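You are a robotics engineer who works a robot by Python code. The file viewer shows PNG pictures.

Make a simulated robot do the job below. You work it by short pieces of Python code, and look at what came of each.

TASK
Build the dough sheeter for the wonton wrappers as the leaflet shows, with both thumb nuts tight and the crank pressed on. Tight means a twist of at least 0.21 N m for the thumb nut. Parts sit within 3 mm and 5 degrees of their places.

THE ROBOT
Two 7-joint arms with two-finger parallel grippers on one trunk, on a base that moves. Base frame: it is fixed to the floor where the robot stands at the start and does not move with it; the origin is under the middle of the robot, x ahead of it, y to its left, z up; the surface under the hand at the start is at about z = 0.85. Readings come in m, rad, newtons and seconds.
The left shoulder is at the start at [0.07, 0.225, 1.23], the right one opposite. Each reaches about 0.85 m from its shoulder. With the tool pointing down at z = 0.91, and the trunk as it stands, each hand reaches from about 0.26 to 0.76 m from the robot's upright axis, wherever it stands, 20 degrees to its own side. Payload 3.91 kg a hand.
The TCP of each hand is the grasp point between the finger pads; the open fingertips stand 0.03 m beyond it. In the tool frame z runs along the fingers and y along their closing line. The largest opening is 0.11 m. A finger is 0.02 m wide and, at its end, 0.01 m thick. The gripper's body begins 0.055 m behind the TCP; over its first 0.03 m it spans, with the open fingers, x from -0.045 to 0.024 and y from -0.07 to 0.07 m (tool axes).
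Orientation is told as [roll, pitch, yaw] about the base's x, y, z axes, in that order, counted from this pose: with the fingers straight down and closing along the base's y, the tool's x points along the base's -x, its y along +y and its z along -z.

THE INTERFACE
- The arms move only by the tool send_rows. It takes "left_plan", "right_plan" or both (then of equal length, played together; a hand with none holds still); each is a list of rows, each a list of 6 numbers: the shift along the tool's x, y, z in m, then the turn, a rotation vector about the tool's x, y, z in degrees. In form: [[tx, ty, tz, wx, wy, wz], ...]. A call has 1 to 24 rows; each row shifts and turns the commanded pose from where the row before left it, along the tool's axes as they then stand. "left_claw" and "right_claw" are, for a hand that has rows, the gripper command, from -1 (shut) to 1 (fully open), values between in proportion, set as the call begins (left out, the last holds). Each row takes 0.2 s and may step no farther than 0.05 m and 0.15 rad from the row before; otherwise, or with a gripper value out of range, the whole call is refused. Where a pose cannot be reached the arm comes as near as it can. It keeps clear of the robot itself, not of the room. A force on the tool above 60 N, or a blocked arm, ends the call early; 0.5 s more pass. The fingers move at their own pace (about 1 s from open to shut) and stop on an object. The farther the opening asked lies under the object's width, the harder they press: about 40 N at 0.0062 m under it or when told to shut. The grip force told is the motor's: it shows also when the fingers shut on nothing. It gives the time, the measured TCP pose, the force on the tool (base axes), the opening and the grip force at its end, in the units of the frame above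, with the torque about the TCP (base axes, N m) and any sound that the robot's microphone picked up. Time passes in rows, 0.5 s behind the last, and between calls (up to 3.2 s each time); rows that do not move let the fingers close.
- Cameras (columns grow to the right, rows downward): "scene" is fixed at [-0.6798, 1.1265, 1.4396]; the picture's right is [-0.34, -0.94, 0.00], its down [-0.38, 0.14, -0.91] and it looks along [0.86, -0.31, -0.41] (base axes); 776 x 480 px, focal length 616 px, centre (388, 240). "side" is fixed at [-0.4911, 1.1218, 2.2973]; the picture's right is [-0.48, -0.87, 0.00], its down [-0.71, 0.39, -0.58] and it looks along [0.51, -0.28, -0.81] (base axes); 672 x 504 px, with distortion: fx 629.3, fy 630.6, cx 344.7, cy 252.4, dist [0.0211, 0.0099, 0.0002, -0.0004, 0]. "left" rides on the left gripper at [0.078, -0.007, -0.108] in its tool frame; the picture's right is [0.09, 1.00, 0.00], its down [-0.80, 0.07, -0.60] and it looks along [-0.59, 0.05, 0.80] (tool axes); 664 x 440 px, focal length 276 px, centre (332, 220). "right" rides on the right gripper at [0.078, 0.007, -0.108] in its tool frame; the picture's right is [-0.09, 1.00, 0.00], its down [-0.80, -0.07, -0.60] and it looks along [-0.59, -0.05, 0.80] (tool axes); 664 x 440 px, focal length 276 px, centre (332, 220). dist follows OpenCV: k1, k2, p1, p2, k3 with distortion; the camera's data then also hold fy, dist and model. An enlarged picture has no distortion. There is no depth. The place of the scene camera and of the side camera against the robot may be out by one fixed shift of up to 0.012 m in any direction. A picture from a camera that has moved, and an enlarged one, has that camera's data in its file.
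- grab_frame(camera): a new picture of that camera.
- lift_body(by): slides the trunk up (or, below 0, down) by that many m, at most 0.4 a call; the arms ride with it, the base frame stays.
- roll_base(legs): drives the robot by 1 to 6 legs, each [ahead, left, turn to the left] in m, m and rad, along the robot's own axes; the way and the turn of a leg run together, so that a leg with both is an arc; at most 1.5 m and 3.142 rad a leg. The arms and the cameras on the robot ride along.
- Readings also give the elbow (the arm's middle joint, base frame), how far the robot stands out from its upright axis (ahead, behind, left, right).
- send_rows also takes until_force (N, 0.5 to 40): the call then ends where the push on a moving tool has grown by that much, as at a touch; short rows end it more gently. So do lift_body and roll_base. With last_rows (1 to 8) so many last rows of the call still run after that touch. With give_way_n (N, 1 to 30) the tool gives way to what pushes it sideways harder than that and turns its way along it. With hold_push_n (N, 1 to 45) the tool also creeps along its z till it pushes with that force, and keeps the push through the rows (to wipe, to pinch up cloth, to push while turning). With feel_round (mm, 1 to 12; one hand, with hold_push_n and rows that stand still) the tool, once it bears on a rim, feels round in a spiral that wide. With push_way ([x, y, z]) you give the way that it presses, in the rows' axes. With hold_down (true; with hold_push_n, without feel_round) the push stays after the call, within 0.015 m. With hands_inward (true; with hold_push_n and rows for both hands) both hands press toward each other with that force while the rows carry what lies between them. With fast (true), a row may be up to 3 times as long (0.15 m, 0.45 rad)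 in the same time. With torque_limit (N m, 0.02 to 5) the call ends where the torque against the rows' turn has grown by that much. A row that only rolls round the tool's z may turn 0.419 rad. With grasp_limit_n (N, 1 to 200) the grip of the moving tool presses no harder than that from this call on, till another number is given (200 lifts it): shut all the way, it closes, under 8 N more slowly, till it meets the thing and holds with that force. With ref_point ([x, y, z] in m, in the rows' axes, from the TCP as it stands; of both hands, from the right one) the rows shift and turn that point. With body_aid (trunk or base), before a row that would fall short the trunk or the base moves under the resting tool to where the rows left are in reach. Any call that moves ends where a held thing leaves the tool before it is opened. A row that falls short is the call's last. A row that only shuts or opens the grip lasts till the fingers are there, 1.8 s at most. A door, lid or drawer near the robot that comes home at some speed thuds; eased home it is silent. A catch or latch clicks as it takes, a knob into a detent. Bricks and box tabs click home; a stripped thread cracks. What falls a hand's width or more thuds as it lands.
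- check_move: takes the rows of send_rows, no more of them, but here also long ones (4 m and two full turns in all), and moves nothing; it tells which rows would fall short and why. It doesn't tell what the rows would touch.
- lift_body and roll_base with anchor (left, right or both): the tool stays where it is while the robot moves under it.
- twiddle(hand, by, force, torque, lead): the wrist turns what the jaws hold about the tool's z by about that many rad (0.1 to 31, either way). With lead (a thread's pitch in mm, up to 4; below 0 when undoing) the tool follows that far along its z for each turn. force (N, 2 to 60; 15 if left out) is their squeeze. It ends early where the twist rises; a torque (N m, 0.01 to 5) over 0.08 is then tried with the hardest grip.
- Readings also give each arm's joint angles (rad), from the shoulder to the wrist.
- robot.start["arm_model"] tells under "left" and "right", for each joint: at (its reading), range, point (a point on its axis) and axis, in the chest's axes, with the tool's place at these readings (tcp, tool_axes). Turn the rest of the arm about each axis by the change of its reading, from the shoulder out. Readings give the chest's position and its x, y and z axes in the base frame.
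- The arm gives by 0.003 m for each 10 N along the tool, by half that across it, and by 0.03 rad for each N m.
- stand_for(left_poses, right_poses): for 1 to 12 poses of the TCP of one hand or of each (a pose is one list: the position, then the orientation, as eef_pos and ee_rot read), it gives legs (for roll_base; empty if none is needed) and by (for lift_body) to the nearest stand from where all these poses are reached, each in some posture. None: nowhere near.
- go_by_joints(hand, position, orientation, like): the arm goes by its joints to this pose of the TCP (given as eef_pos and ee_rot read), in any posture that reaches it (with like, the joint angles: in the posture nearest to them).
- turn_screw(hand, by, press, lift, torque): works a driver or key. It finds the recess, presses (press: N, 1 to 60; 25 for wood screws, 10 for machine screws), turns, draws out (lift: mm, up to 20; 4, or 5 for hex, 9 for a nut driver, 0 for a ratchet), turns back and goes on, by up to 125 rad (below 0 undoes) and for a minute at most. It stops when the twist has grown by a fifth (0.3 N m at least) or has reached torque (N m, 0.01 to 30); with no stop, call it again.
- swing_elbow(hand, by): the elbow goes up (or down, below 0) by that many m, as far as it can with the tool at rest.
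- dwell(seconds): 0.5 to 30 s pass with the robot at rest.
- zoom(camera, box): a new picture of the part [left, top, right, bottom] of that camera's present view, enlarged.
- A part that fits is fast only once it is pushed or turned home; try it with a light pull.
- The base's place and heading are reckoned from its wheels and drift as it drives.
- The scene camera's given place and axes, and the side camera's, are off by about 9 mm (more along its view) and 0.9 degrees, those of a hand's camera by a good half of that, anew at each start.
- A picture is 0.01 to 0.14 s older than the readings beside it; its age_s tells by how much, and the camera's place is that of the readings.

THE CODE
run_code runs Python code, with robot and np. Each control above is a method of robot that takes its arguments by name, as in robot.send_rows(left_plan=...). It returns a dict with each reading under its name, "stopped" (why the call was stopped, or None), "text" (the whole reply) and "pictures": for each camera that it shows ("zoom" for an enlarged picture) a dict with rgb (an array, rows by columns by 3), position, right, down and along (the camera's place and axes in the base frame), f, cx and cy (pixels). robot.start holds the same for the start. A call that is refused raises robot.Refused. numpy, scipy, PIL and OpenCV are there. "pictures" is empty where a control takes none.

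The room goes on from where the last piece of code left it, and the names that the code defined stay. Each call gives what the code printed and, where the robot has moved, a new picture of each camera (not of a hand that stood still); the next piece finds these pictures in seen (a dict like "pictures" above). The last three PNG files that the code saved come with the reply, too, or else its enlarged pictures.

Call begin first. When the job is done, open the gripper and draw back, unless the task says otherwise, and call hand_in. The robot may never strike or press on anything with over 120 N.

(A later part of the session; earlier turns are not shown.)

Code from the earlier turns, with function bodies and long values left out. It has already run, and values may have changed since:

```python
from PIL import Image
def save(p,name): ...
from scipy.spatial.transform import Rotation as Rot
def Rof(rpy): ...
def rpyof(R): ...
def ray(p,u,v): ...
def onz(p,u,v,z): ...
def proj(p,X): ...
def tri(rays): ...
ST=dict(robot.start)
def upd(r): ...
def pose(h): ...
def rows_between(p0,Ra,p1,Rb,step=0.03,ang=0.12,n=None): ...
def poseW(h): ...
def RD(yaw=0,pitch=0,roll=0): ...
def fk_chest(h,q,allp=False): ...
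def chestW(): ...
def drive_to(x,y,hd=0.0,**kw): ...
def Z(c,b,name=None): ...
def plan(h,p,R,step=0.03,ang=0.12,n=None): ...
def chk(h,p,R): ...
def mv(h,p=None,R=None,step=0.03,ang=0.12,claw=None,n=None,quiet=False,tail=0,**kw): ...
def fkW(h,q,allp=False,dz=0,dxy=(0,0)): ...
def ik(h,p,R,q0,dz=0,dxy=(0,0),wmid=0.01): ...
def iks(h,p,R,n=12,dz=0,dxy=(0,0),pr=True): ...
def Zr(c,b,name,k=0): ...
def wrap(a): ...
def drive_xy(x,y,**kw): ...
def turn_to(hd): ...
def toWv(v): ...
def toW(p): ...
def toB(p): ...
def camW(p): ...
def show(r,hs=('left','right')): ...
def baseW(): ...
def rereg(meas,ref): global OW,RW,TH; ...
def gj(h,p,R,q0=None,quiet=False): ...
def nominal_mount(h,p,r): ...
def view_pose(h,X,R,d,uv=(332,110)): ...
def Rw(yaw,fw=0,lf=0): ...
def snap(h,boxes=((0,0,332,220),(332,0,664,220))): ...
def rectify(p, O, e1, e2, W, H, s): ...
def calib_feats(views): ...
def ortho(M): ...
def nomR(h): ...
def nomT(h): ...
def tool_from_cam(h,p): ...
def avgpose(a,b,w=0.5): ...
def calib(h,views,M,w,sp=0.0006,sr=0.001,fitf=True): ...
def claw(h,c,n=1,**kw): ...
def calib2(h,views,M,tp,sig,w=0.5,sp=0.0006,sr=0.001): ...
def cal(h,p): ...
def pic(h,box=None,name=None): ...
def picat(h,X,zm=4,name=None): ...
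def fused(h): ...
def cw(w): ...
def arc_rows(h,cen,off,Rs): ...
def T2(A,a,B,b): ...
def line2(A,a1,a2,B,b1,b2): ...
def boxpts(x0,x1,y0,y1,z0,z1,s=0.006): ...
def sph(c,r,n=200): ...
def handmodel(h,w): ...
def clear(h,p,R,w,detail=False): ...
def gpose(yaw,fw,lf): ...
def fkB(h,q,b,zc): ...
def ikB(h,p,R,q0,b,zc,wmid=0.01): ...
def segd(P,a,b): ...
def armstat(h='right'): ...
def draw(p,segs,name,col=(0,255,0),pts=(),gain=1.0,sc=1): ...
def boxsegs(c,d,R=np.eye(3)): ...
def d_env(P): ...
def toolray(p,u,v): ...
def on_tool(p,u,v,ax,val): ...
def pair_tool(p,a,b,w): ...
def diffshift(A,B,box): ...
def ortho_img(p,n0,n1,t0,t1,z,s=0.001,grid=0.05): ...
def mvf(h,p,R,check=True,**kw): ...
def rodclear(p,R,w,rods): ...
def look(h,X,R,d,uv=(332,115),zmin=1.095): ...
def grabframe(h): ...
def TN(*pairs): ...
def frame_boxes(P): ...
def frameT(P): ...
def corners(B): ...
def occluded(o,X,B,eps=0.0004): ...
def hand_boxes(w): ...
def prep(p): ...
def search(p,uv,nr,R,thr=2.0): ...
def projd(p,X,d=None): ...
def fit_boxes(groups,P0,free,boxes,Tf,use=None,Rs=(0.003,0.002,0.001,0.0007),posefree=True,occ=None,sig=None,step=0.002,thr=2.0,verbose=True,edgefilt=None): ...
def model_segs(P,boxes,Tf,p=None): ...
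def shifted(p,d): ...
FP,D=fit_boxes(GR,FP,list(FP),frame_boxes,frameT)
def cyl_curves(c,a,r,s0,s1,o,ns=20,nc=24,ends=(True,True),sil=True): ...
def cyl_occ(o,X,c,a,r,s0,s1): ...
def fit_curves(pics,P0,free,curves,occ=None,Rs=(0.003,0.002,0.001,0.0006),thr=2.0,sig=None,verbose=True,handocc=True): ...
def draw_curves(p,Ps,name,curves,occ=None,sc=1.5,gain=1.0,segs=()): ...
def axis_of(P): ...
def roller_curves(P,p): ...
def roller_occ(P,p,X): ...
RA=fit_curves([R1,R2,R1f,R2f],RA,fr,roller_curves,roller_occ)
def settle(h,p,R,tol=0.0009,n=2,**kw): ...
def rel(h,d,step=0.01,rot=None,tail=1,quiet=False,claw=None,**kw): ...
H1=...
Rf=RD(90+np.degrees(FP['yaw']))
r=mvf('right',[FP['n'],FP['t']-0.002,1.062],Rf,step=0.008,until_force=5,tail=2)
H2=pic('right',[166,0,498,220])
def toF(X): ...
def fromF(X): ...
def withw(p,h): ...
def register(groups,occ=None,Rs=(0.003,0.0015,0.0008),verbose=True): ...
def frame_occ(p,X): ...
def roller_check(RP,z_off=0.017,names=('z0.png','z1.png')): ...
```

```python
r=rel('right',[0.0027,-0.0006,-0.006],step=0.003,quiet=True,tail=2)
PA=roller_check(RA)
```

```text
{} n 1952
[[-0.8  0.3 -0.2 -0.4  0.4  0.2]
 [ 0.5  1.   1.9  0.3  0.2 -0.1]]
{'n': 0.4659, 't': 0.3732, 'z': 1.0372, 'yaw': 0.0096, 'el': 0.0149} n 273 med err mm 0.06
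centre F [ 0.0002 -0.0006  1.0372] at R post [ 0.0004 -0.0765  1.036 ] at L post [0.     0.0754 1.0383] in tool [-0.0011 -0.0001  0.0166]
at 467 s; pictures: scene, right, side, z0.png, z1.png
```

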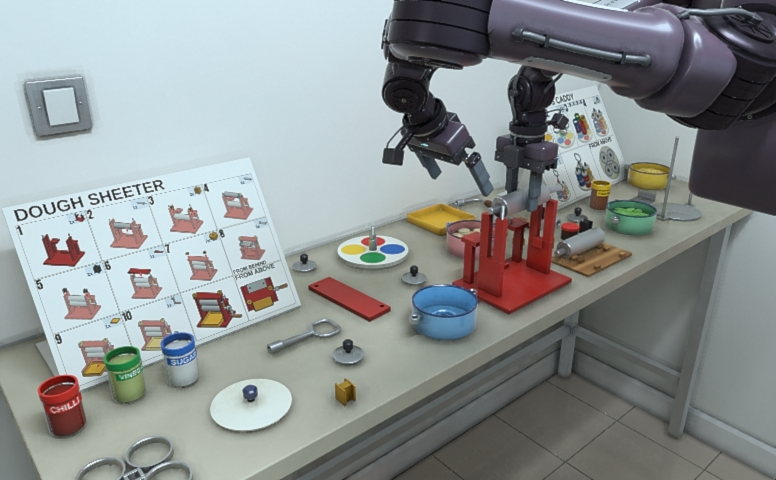

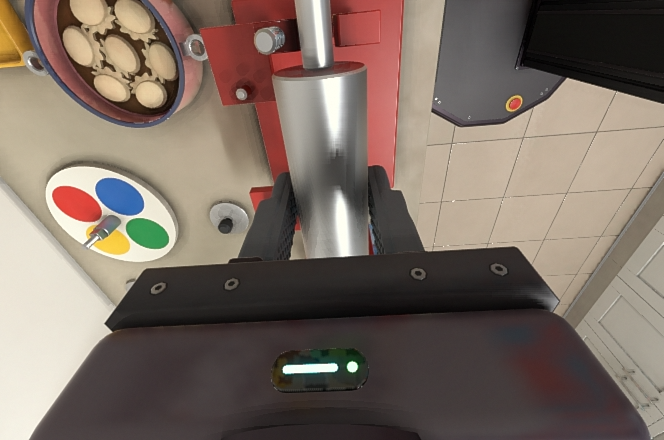

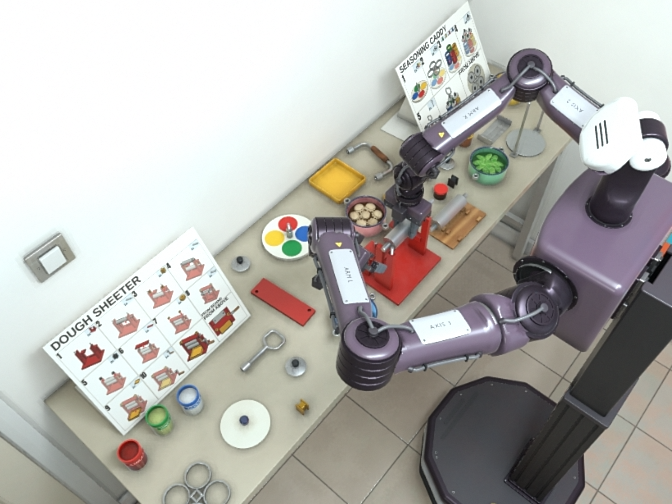

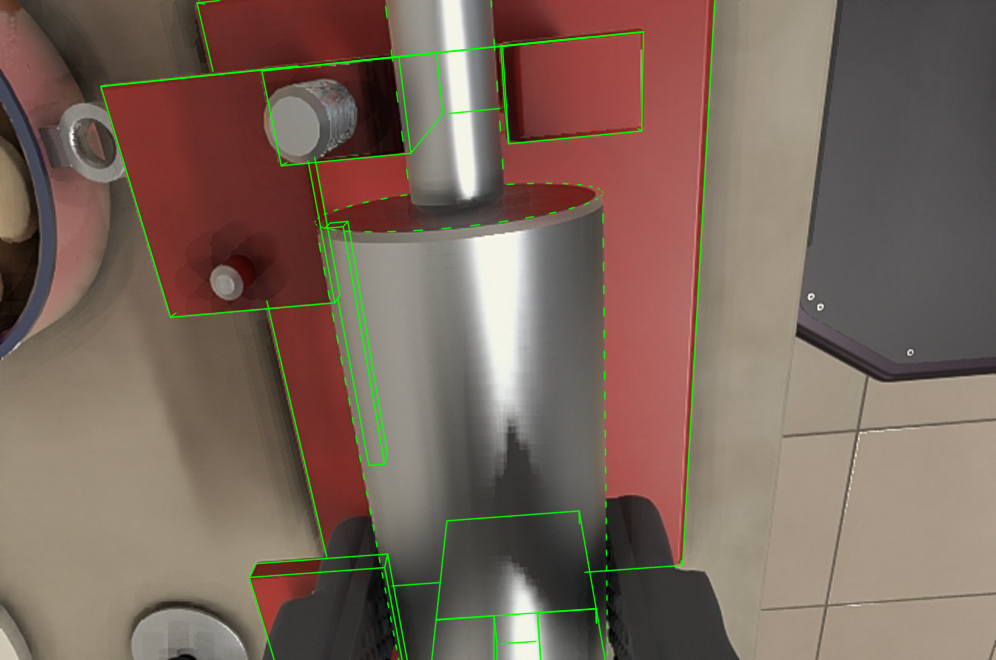

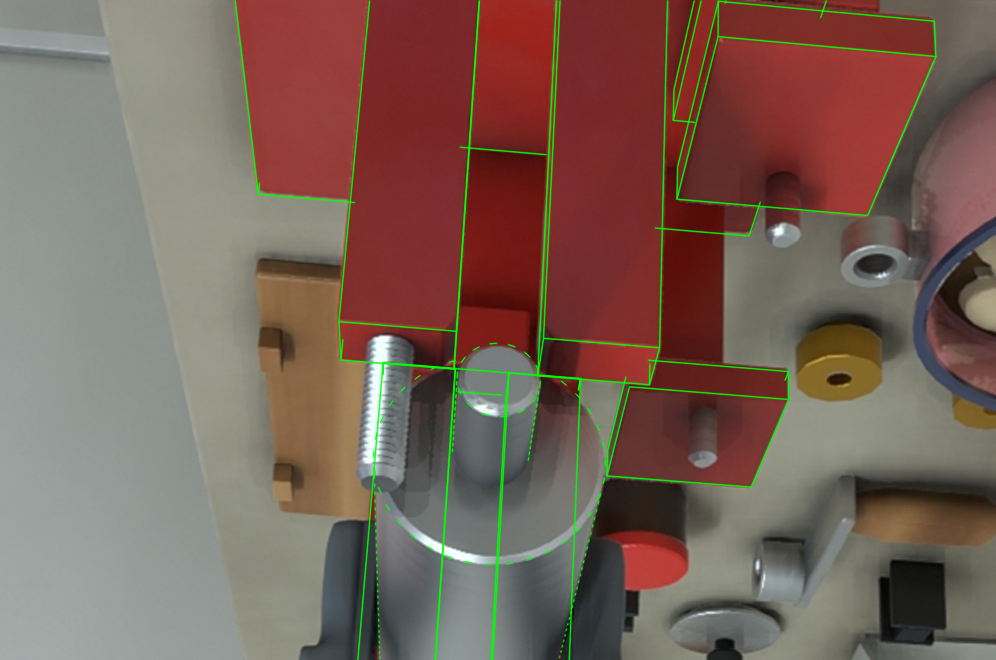

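```python
r=rel('right',[-0.0002,0.0005,-0.02],step=0.003,until_force=5)
if not r['stopped']: r=rel('right',[0,0,-0.055],step=0.004,until_force=5,tail=2)
PA=roller_check(RA)
```

```text
t=469.2 stop=None
 right pW=[0.4665 0.3736 1.0338] rpyW=[ 0.06 -0.06 90.47] F=[-0.2 -0.7 -5.3] T=[0.01 0.02 0.02] w=0.0396 g=39.4 q=[ 1.81  0.13 -2.03  1.54 -1.14  0.25  1.41]
t=472.6 stop=None
 right pW=[0.4653 0.3729 0.9797] rpyW=[ 0.06 -0.06 90.47] F=[-0.6 -0.6 -6.1] T=[ 0.06 -0.02  0.04] w=0.0396 g=39.6 q=[ 1.7   0.09 -2.1   1.47 -1.06  0.17  1.39]
{} n 2139
[[ 0.   0.9 -0.3  0.2  0.7  0.3]
 [ 0.7  0.8  1.4 -0.2  1.  -0.3]]
{'n': 0.4654, 't': 0.3758, 'z': 0.964, 'yaw': 0.0075, 'el': 0.017} n 177 med err mm 0.13
centre F [-0.0003  0.0021  0.964 ] at R post [-0.0003 -0.0739  0.9628] at L post [-0.0004  0.0781  0.9653] in tool [-0.0022 -0.0002  0.0155]
at 473 s; pictures: scene, right, side, z0.png, z1.png
```

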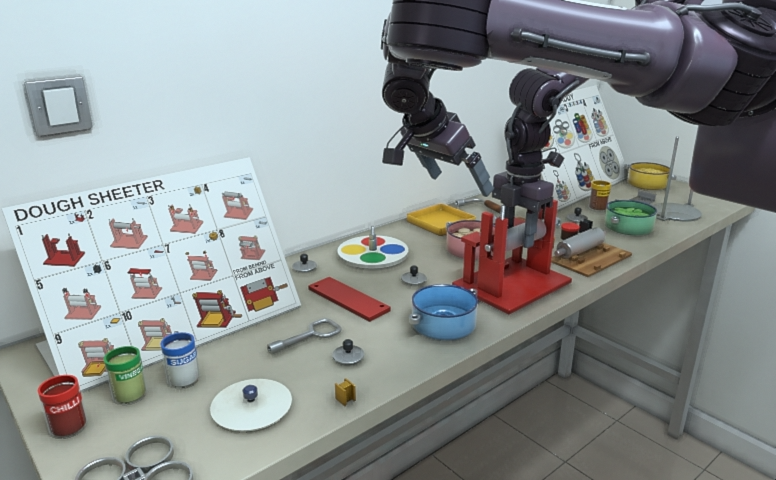

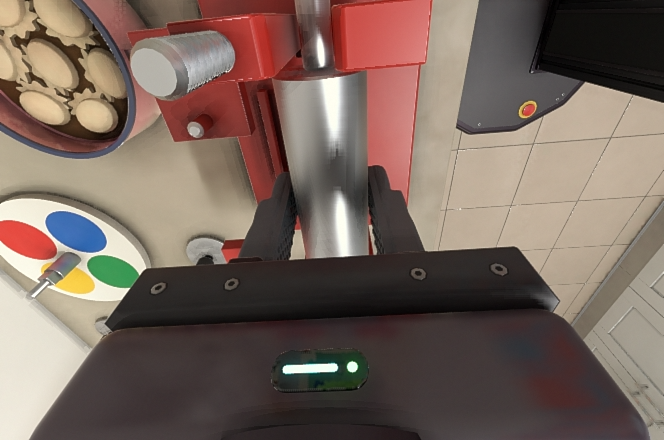

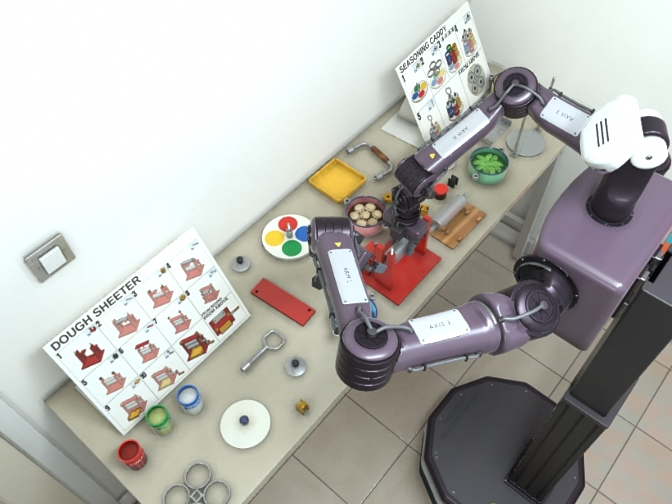

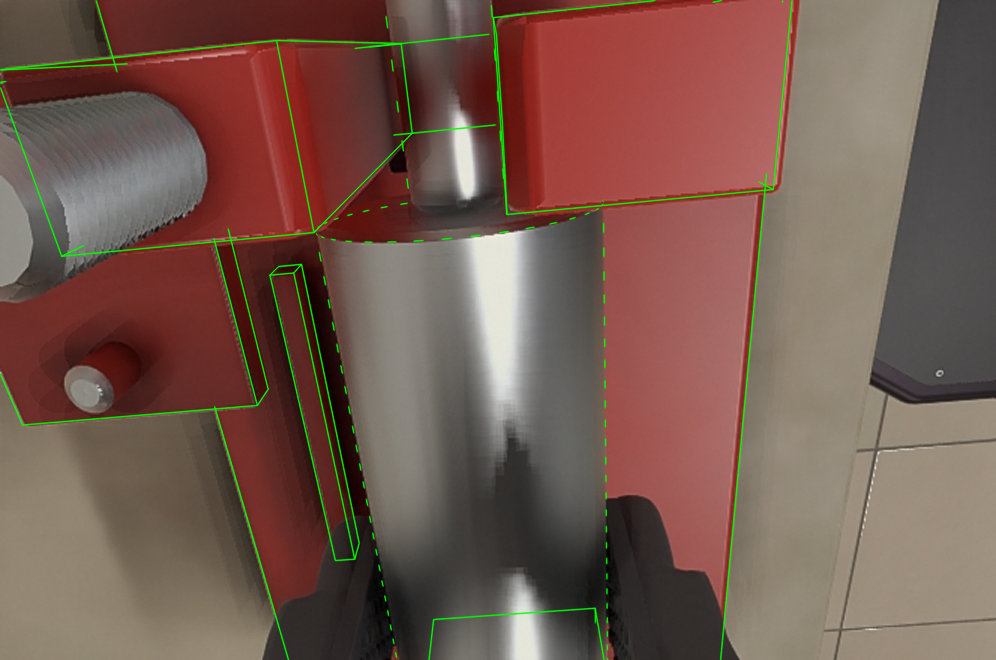

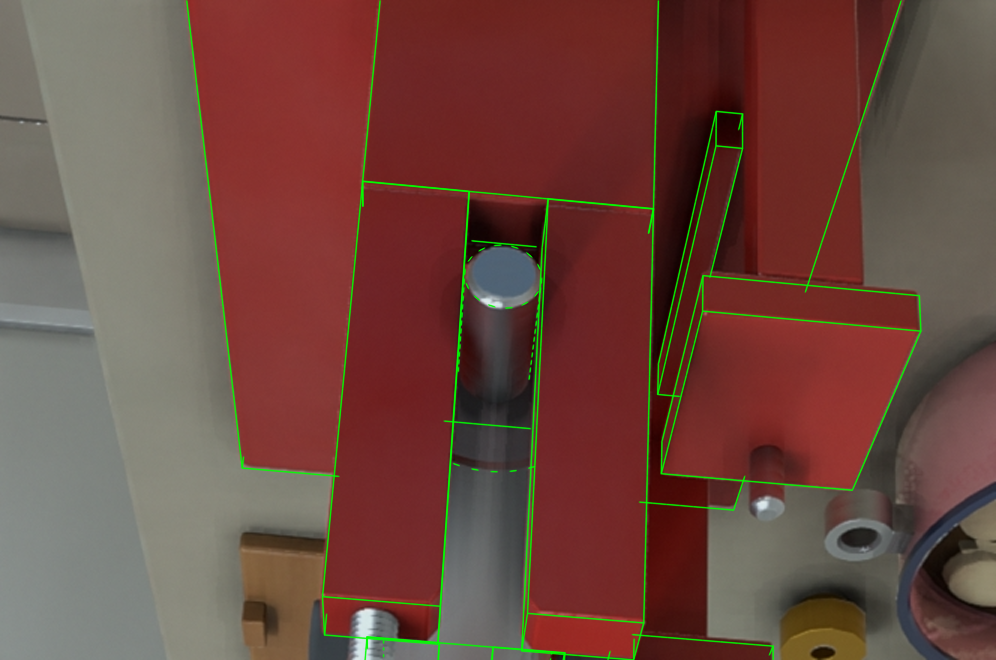

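```python
r=rel('right',[0.0002,-0.0009,0],quiet=True)
r=rel('right',[0,0,-0.024],step=0.0015,until_force=5,tail=2)
print(fused('right')[0])
r=upd(robot.dwell(seconds=0.6));show(r,('right',))
```

```text
t=476.8 stop=stopped in row 15 (right hand): the force on the tool changed by as much as was asked; the commanded pose now lies on the row's line, as far along as the tool got
 right pW=[0.4651 0.3723 0.9605] rpyW=[ 0.06 -0.06 90.58] F=[-1.1 -0.8 -5.9] T=[0.04 0.   0.02] w=0.0396 g=39.4 q=[ 1.66  0.08 -2.12  1.44 -1.04  0.15  1.37]
 >stopped in row 15 (right hand): the force on the tool changed by as much as was asked; the commanded pose now lies on the row's line, as far along as the tool got
[0.465  0.3722 0.9609]
t=477.4 stop=None
 right pW=[0.4662 0.3729 0.9618] rpyW=[ 0.06 -0.17 90.58] F=[-0.2 -0.4 -6.6] T=[ 0.03 -0.01 -0.03] w=0.0396 g=40.1 q=[ 1.66  0.08 -2.11  1.44 -1.04  0.15  1.37]
at 477 s; pictures: scene, right, side
```

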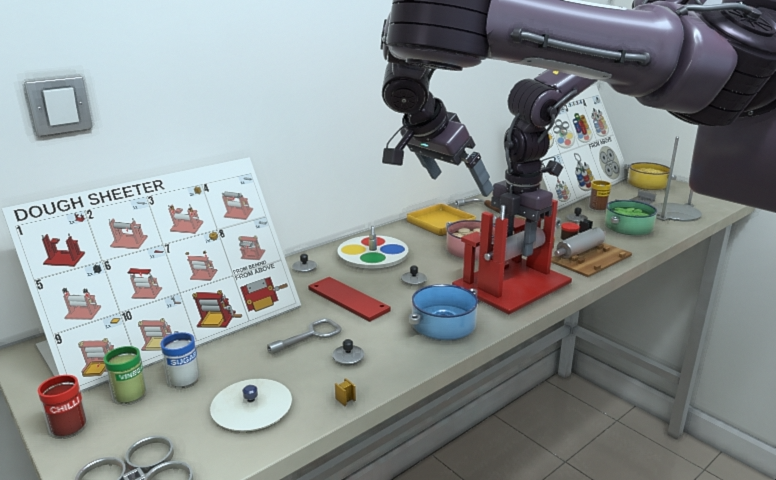

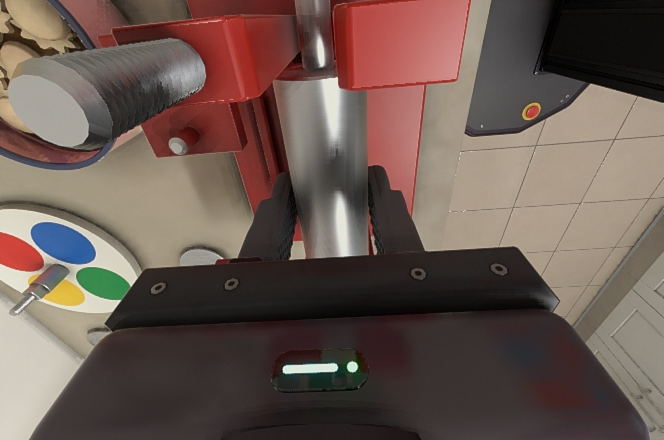

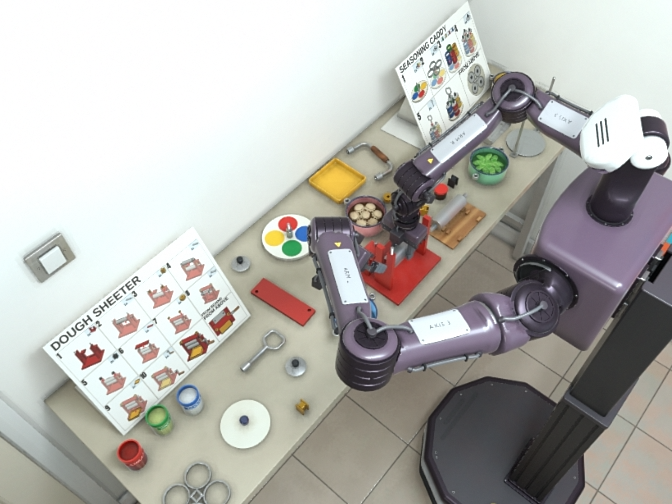

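```python
r=rel('right',[0,0,-0.0025],step=0.001,tail=3)
r=claw('right',cw(0.05),4)
r=rel('right',[0,0,0.11],step=0.012,until_force=8)
def roller_in_frame(RP,z,names=('z0.png','z1.png')):
    P=dict(RP,n=FP['n'],t=FP['t'],z=z,yaw=FP['yaw'],el=0.0)
    gr=[withw(picat('right',[0.465,0.31,z],3),'right'),withw(pic('right'),'right')]
    gl=[withw(picat('left',[0.465,0.45,z],4),'left'),withw(picat('left',[0.465,0.45,0.96],2),'left')]
    gr,gl=register([gr,gl],occ=lambda p,X:roller_occ(P,p,X))
    oc=lambda P,p,X:roller_occ(P,p,X)|frame_occ(p,X)
    P=fit_curves(gr+gl,P,['n','t','z','yaw','el'],roller_curves,oc)
    a=axis_of(P);c=np.array([P['n'],P['t'],P['z']])
    print('centre F',toF(c),'at R post',toF(c-0.076*a),'at L post',toF(c+0.076*a))
    for g,nm in zip((gr,gl),names): draw_curves(g[0],[P],nm,roller_curves,oc)
    return P
PA=roller_in_frame(RA,0.9445)
```

```text
t=478.6 stop=None
 right pW=[0.4649 0.3741 0.9598] rpyW=[ 0.06 -0.06 90.58] F=[0.6 1.3 2.3] T=[-0.08  0.   -0.01] w=0.0396 g=39.5 q=[ 1.66  0.08 -2.12  1.43 -1.04  0.15  1.37]
t=485.8 stop=None
 right pW=[0.4636 0.3718 1.0682] rpyW=[ 0.06 -0.06 90.47] F=[ 0.6  0.2 -0.1] T=[-0.03 -0.02  0.  ] w=0.0504 g=0.0 q=[ 1.85  0.15 -1.98  1.57 -1.2   0.28  1.41]
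{} n 2823
[[-0.2  0.2 -0.5  1.2  0.7  0.2]
 [ 0.5  1.1  1.5 -1.1  1.7  1.4]]
{'n': 0.4653, 't': 0.374, 'z': 0.9456, 'yaw': 0.0076, 'el': 0.008} n 210 med err mm 0.13
centre F [-0.0004  0.0003  0.9456] at R post [-0.0004 -0.0757  0.9449] at L post [-0.0005  0.0763  0.9462]
at 486 s; pictures: scene, right, side, z0.png, z1.png
```

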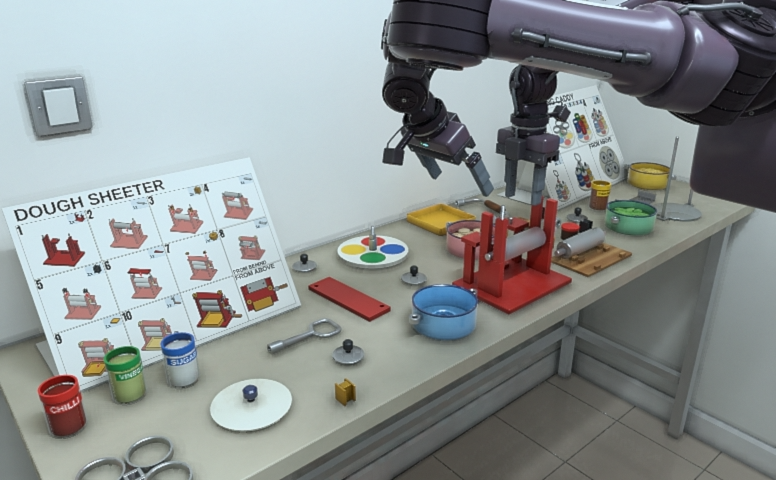

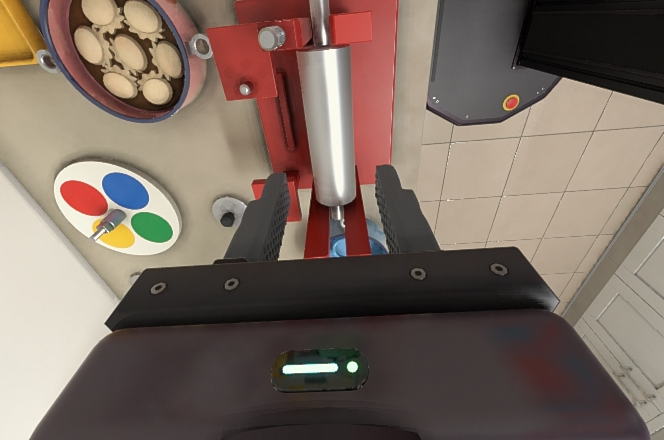

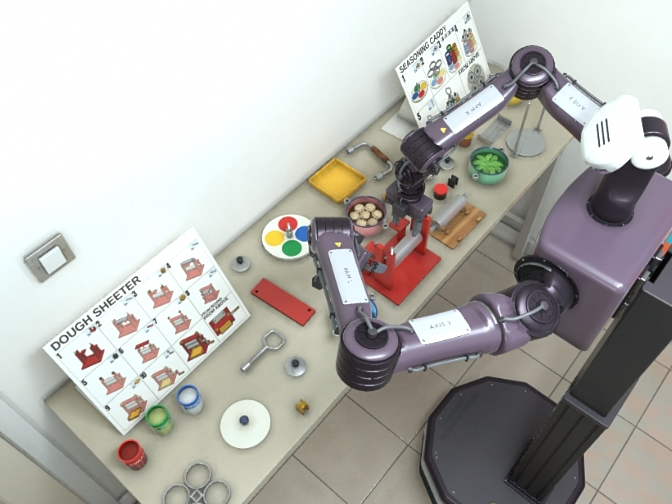

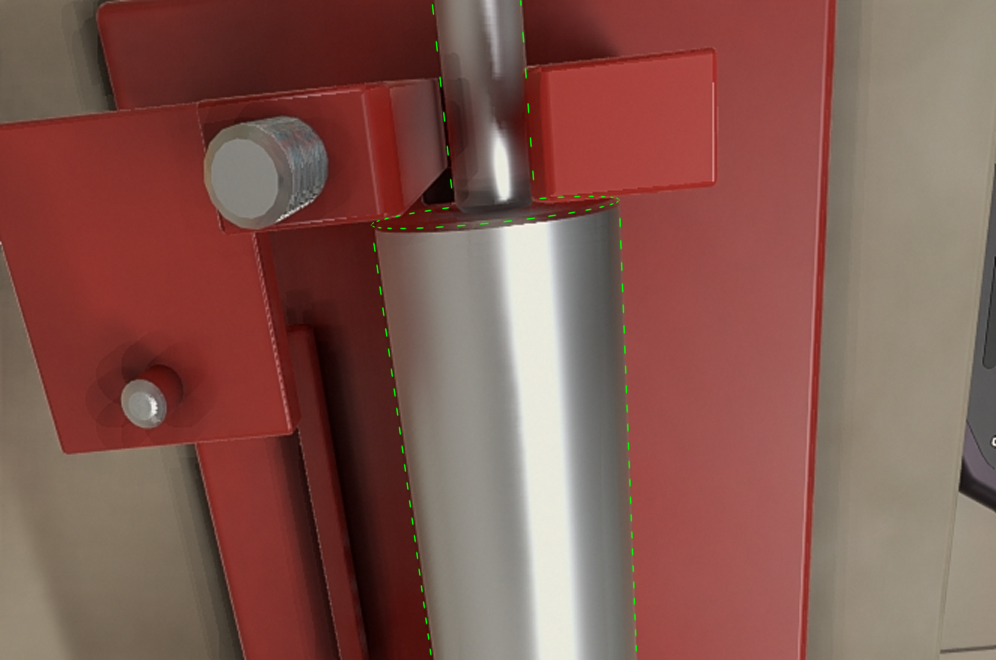

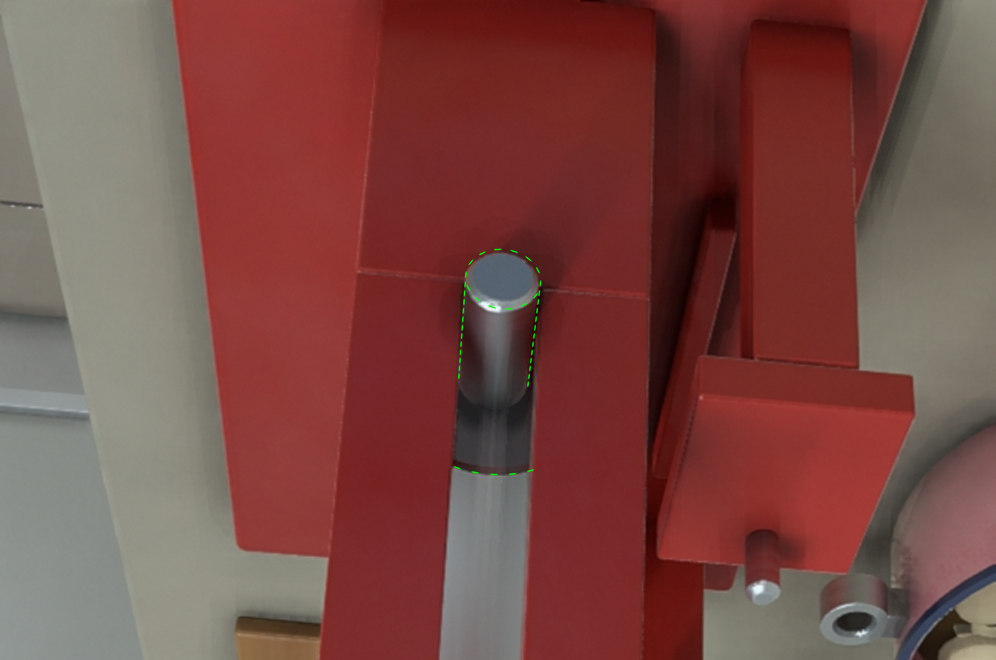

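```python
r=rel('right',[0,0,0.04],step=0.02,quiet=True,tail=0)
r=mvf('right',[0.50,0.19,1.11],RD(120),quiet=True,tail=0)
B1=np.array([0.535,0.165,0.8765])
look('right',B1,RD(140),0.21,(332,140),zmin=0.95);A1=withw(picat('right',B1-[0,0,0.01],5,'z0.png'),'right')
look('right',B1,RD(205),0.21,(332,140),zmin=0.95);A2=withw(picat('right',B1-[0,0,0.01],5,'z1.png'),'right');show(ST,('right',))
```

```text
t=494.7 stop=None
 right pW=[0.5319 0.163  0.9648] rpyW=[  -0.11   -0.23 -154.93] F=[ 0.3 -0.4 -0.8] T=[-0.02  0.01  0.04] w=0.0504 g=0.1 q=[ 1.74  0.52 -2.24  1.43 -1.    0.22 -1.08]
at 495 s; pictures: scene, right, side, z0.png, z1.png
```

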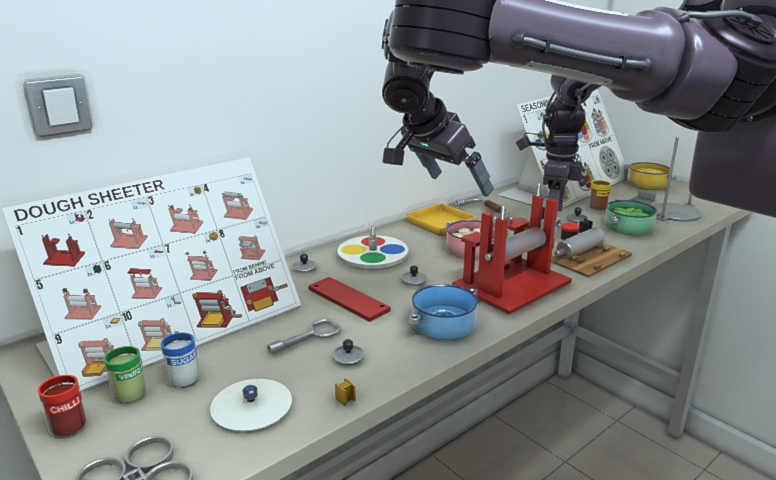

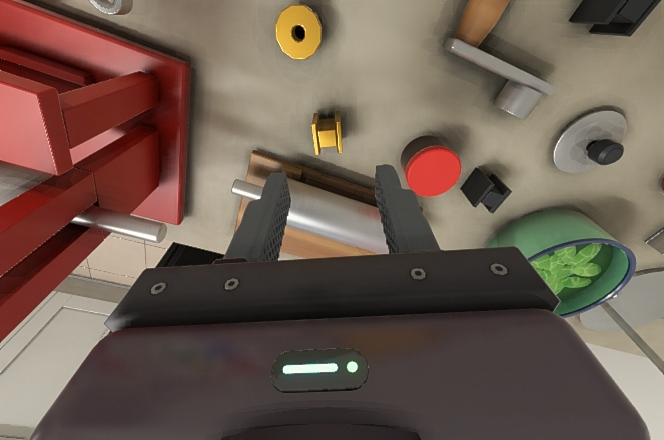

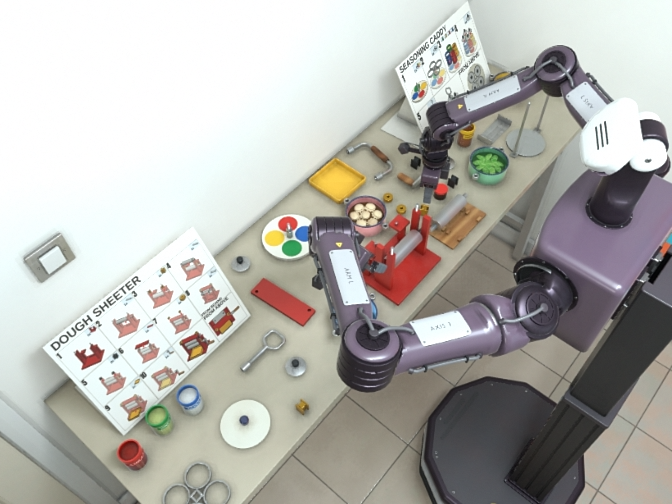

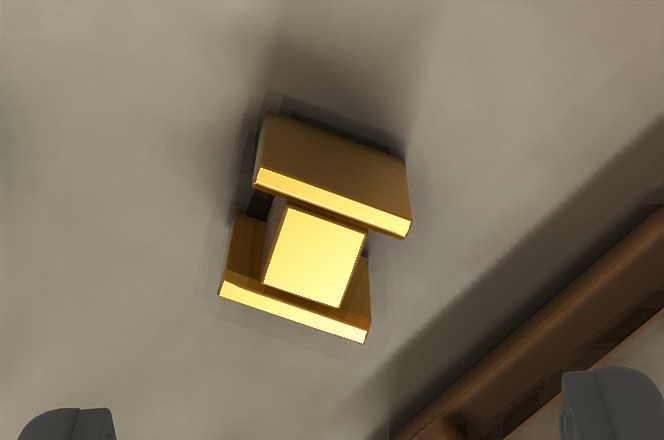

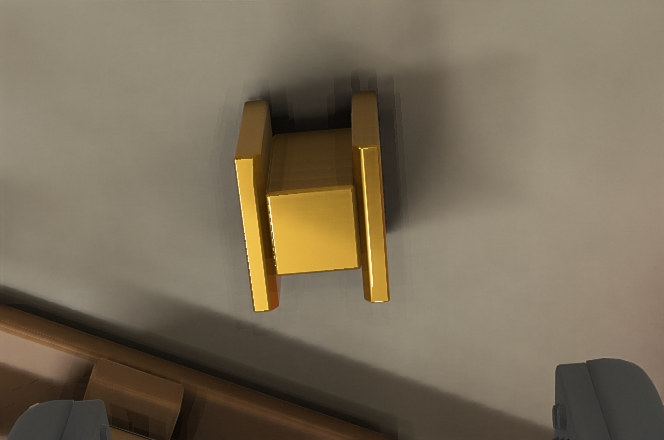

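```python
def block_boxes(P):
    a,b,g,wx,H=P['a'],P['b'],P['g'],P['wx'],P['H']
    return np.array([(-a,a,-b,-g,-H,0),(-a,a,g,b,-H,0),(-wx,wx,-g,g,-H,0)])
def blockT(P): return np.array([P['n'],P['t'],P['z']]),Rot.from_euler('xyz',[P.get('rx',0),P.get('ry',0),P['yaw']]).as_matrix()
def block_init(p,uvs,z,H):
    Q=np.array([onz(p,*uv,z) for uv in uvs]);c=Q.mean(0);d=Q[2]-Q[0]+Q[3]-Q[1]
    return dict(n=c[0],t=c[1],z=z,yaw=np.arctan2(d[1],d[0]),a=0.012,b=0.0105,g=0.0065,wx=0.0065,H=H,rx=0.,ry=0.)
BP=block_init(A2,[(235,159),(381,147),(254,312),(389,301)],0.877,0.028)
BP,D=fit_boxes([[A1],[A2]],BP,['n','t','z','yaw','a','b','g','wx','H'],block_boxes,blockT,Rs=(0.0015,0.001,0.0005),step=0.001,sig=dict(z=0.001))
q=shifted(A2,D[1]);draw(q,model_segs(BP,block_boxes,blockT,q),'z0.png',sc=1.5)
print(np.degrees(BP['yaw']))
def grab_block(h,BP,yaw,ov,fn=15,w=0.036):
    R=RD(yaw);p=np.array([BP['n'],BP['t'],BP['z']+0.03-ov])
    mvf(h,p+[0,0,0.03],R,claw=cw(w),quiet=True,tail=3)
    q=withw(picat(h,p-[0,0,0.03],5),h)
    P,_=fit_boxes([[q]],BP,['n','t','yaw'],block_boxes,blockT,Rs=(0.002,0.001,0.0005),step=0.001,posefree=False)
    d=np.array([P['n'],P['t'],P['z']+0.03-ov])-q['tp'];dy=np.degrees(wrap(2*(P['yaw']-rpyof(q['tR'])[2]))/2);print('move',d,dy)
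    rel(h,[d[0],d[1],-0.01],rot=[0,0,dy],quiet=True,tail=0)
    r=rel(h,[0,0,d[2]+0.01],step=0.005,until_force=6,quiet=True)
    if r['stopped']: show(r,(h,));return
    r=claw(h,-1,6,grasp_limit_n=fn);show(r,(h,))
    H1=pic(h,[270,130,400,216])
    rel(h,[0,0,0.004],step=0.002,tail=8,quiet=True);H2=pic(h,[270,130,400,216]);print(diffshift(H1,H2,(260,160,400,330)))
    r=rel(h,[0,0,0.015],step=0.004,tail=3);H2=pic(h,[270,130,400,216],'z1.png');print(diffshift(H1,H2,(260,160,400,330)))
    return H1
HB=grab_block('right',BP,np.degrees(BP['yaw']),0.011)
```

```text
{'n': 0.5357, 't': 0.1678, 'z': 0.8773, 'yaw': -2.6966, 'a': 0.0118, 'b': 0.0106, 'g': 0.0071, 'wx': 0.0061, 'H': 0.0297} n 435
[[ 0.  -0.2 -0.1 -0.1  0.  -0.1]
 [-0.   0.2 -0.   0.1 -0.   0. ]]
-154.50128727295242
{'n': 0.5348, 't': 0.1671, 'yaw': -2.6797} n 229
move [-0.0002 -0.0005 -0.0288] 0.9016758759106653
t=501.1 stop=None
 right pW=[0.535  0.1657 0.8963] rpyW=[   0.      0.52 -153.5 ] F=[ 0.4 -0.6  1.3] T=[-0.08 -0.02  0.03] w=0.0208 g=12.1 q=[ 1.53  0.47 -2.19  1.26 -0.94  0.14 -1.17]
((0, 0), 0.984)
t=505.5 stop=None
 right pW=[0.5365 0.1654 0.9151] rpyW=[   0.      0.46 -153.84] F=[-0.4 -0.6 -1.8] T=[-0.01 -0.   -0.01] w=0.0208 g=12.5 q=[ 1.58  0.49 -2.17  1.32 -0.98  0.14 -1.16]
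((1, 15), 0.659)
at 505 s; pictures: scene, right, side, z0.png, z1.png
```

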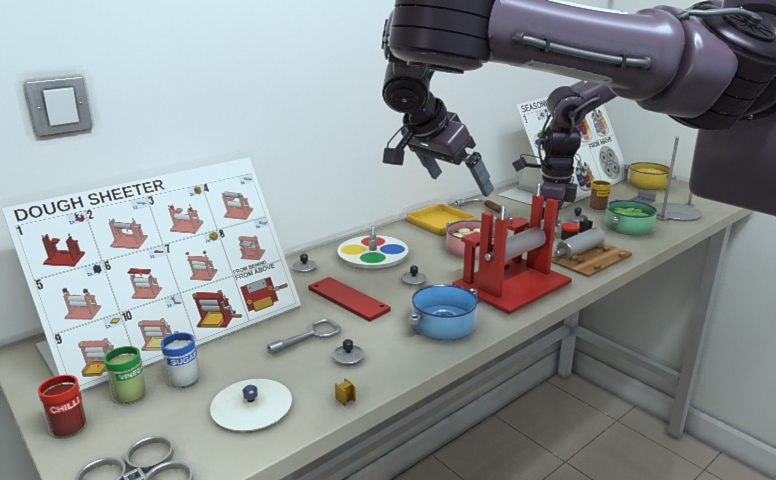

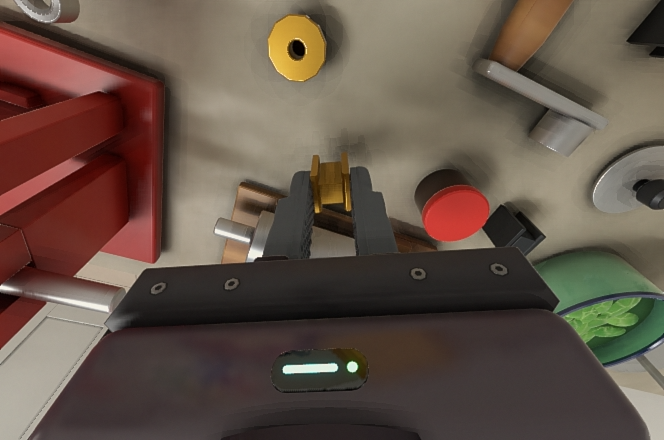

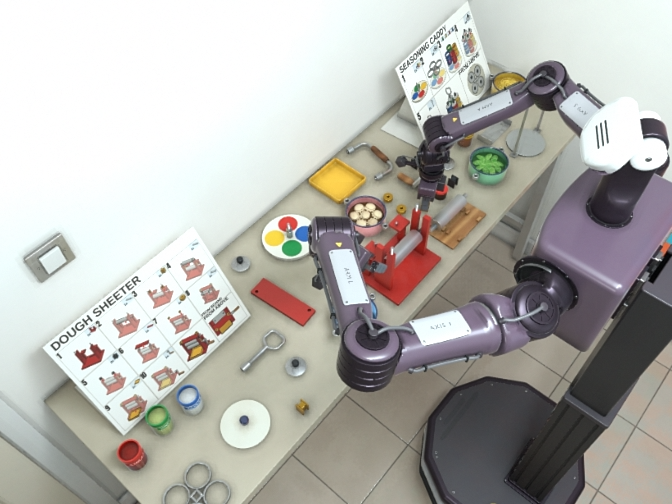

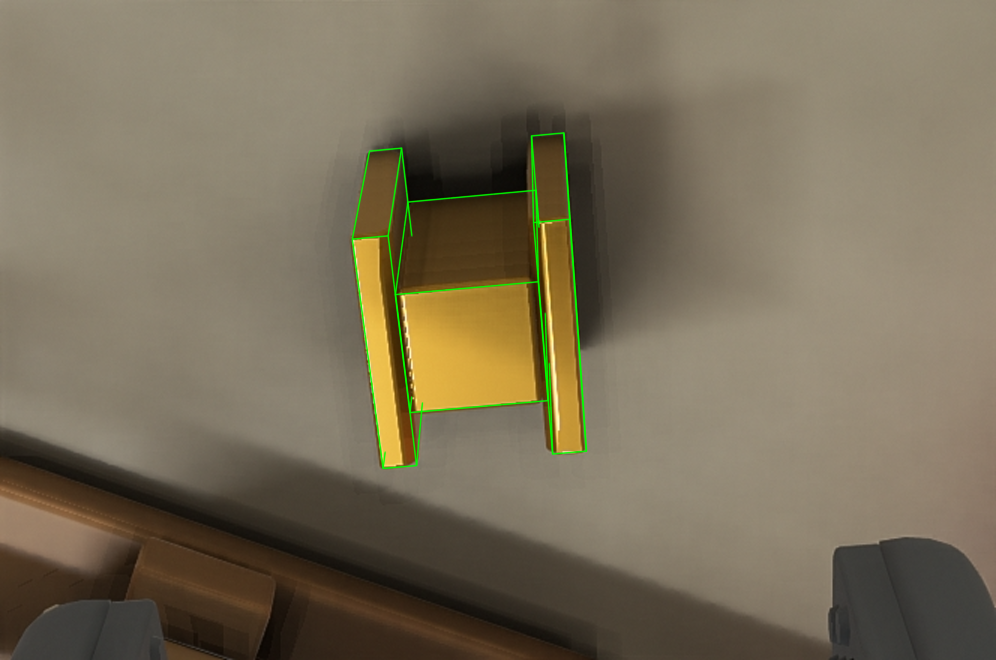

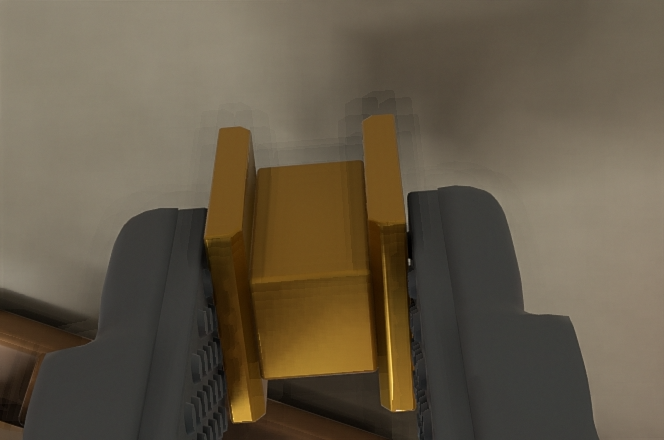

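```python
H2=pic('right',[270,130,400,216])
Image.fromarray(np.hstack([HB['rgb'],H2['rgb']])).save('z0.png')
r=upd(robot.dwell(seconds=2));H3=pic('right',[270,130,400,216]);print(diffshift(H2,H3,(260,160,400,330)));show(r,('right',))
```

```text
((0, 0), 0.996)
t=507.5 stop=None
 right pW=[0.5368 0.1658 0.9148] rpyW=[  -0.11    0.34 -153.84] F=[ 0.1 -0.  -0.5] T=[0.01 0.03 0.03] w=0.0208 g=12.0 q=[ 1.58  0.49 -2.17  1.31 -0.98  0.14 -1.16]
at 507 s; pictures: scene, side, z0.png
```

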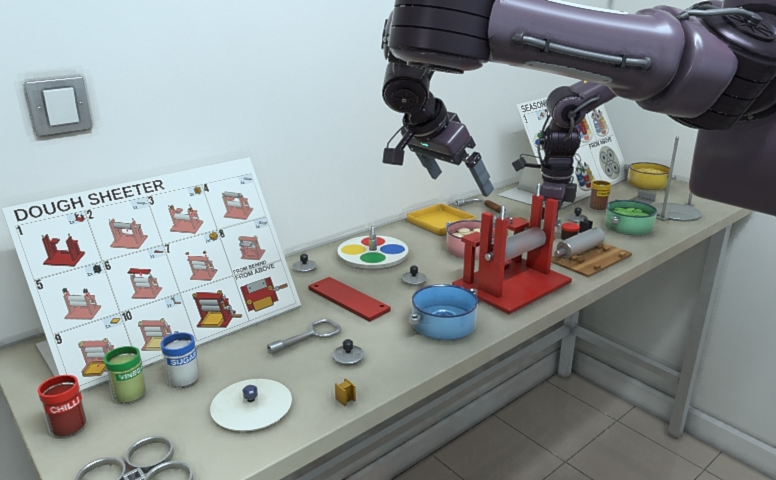

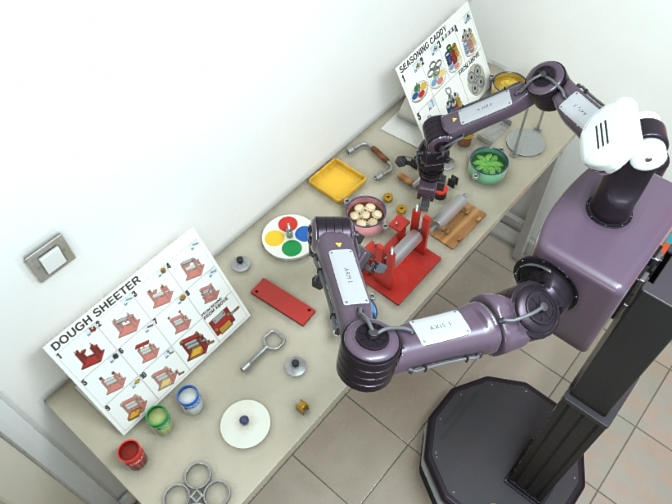

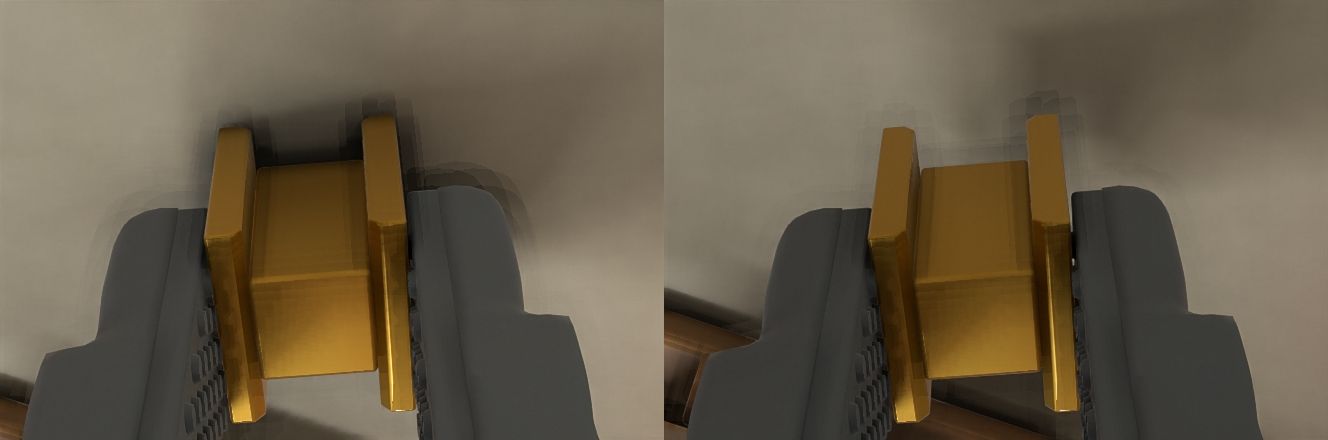

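```python
def inhand(h,BP,zt):
    "block model in W from the tool pose; top at tool z=zt"
    tp,tR=fused(h);c=tp+tR@[0,0,zt];return dict(BP,n=c[0],t=c[1],z=c[2],yaw=rpyof(tR)[2],rx=0.,ry=0.)
def boxocc(P,boxes,Tf):
    def f(p,X):
        t,R=Tf(P);return occluded(R.T@(p['position']-t),(X-t)@R,boxes(P),eps=-0.001)
    return f
def other_hand_occ(h):
    tp,tR=fused(h);B=hand_boxes(ST[h+'_grip_width'])
    return lambda p,X: occluded(tR.T@(p['position']-tp),(X-tp)@tR,B,eps=0)
PLACED=[dict(PA)]
def placed_occ(p,X):
    o=np.zeros(len(X),bool)
    for P in PLACED: o|=roller_occ(P,p,X) if 'rs' in P else boxocc(P,block_boxes,blockT)(p,X)
    return o
def block_check(h,BP,zt,side,other=True,names=('z0.png','z1.png')):
    o='left' if h=='right' else 'right';P=inhand(h,BP,zt);X=fromF([0,side*0.076,min(1.03,P['z']-0.01)])
    G=[[withw(picat(h,X,4),h),withw(picat(h,X,2),h)]]
    if other: G.append([withw(picat(o,X,6),o),withw(picat(o,X-[0,0,0.04],2),o)])
    oh=other_hand_occ(h);bo=boxocc(P,block_boxes,blockT)
    G=register(G,occ=lambda p,X:bo(p,X)|oh(p,X)|placed_occ(p,X))
    P,_=fit_boxes([[g[0]] for g in G],P,['n','t','z','yaw','rx','ry'],block_boxes,blockT,Rs=(0.002,0.001,0.0005),step=0.001,posefree=False,occ=lambda p,X:frame_occ(p,X)|oh(p,X)|placed_occ(p,X),sig=dict(z=0.002,rx=0.01,ry=0.02,yaw=0.01,n=0.003,t=0.003),verbose=False)
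    t,R=blockT(P);top=toF(t)-[0,side*0.076,0];bot=toF(t+R@[0,0,-P['H']])-[0,side*0.076,0]
    print('top',top,'bottom',bot,'dyaw',np.degrees(wrap(2*(P['yaw']-FP['yaw']))/2).round(2),'up',R[:,2],'in tool',G[0][0]['tR'].T@(t-G[0][0]['tp']))
    for g,nm in zip(G,names): draw(g[0],model_segs(FP,frame_boxes,frameT,g[0])+model_segs(P,block_boxes,blockT,g[0]),nm,sc=1.5)
    return P,bot
BP.update(H=0.028,g=0.0068,a=0.0119)
r=rel('right',[0,0,0.09],step=0.012,quiet=True,tail=0)
Rb=RD(180+np.degrees(FP['yaw']));XR=fromF([0,-0.076,0])
r=mvf('right',[0.51,0.19,1.115],Rb,step=0.015,quiet=True,tail=0)
r=mvf('right',[XR[0],XR[1],1.115],Rb,step=0.015,quiet=True)
r=mvf('right',[XR[0],XR[1],1.105],Rb,step=0.015,quiet=True,tail=2)
P,bot=block_check('right',BP,0.019,-1)
```

```text
{} n 1939
[[ 0.1  0.1  0.1  0.9 -0.1 -0.1]
 [-0.1  0.   1.2 -1.4  0.8  0.3]]
top [ 0.     -0.0002  1.0885] bottom [ 0.0002 -0.0001  1.0605] dyaw -0.13 up [-0.0081 -0.0017  1.    ] in tool [ 0.0004 -0.0002  0.0177]
at 514 s; pictures: scene, right, side, z0.png, z1.png
```

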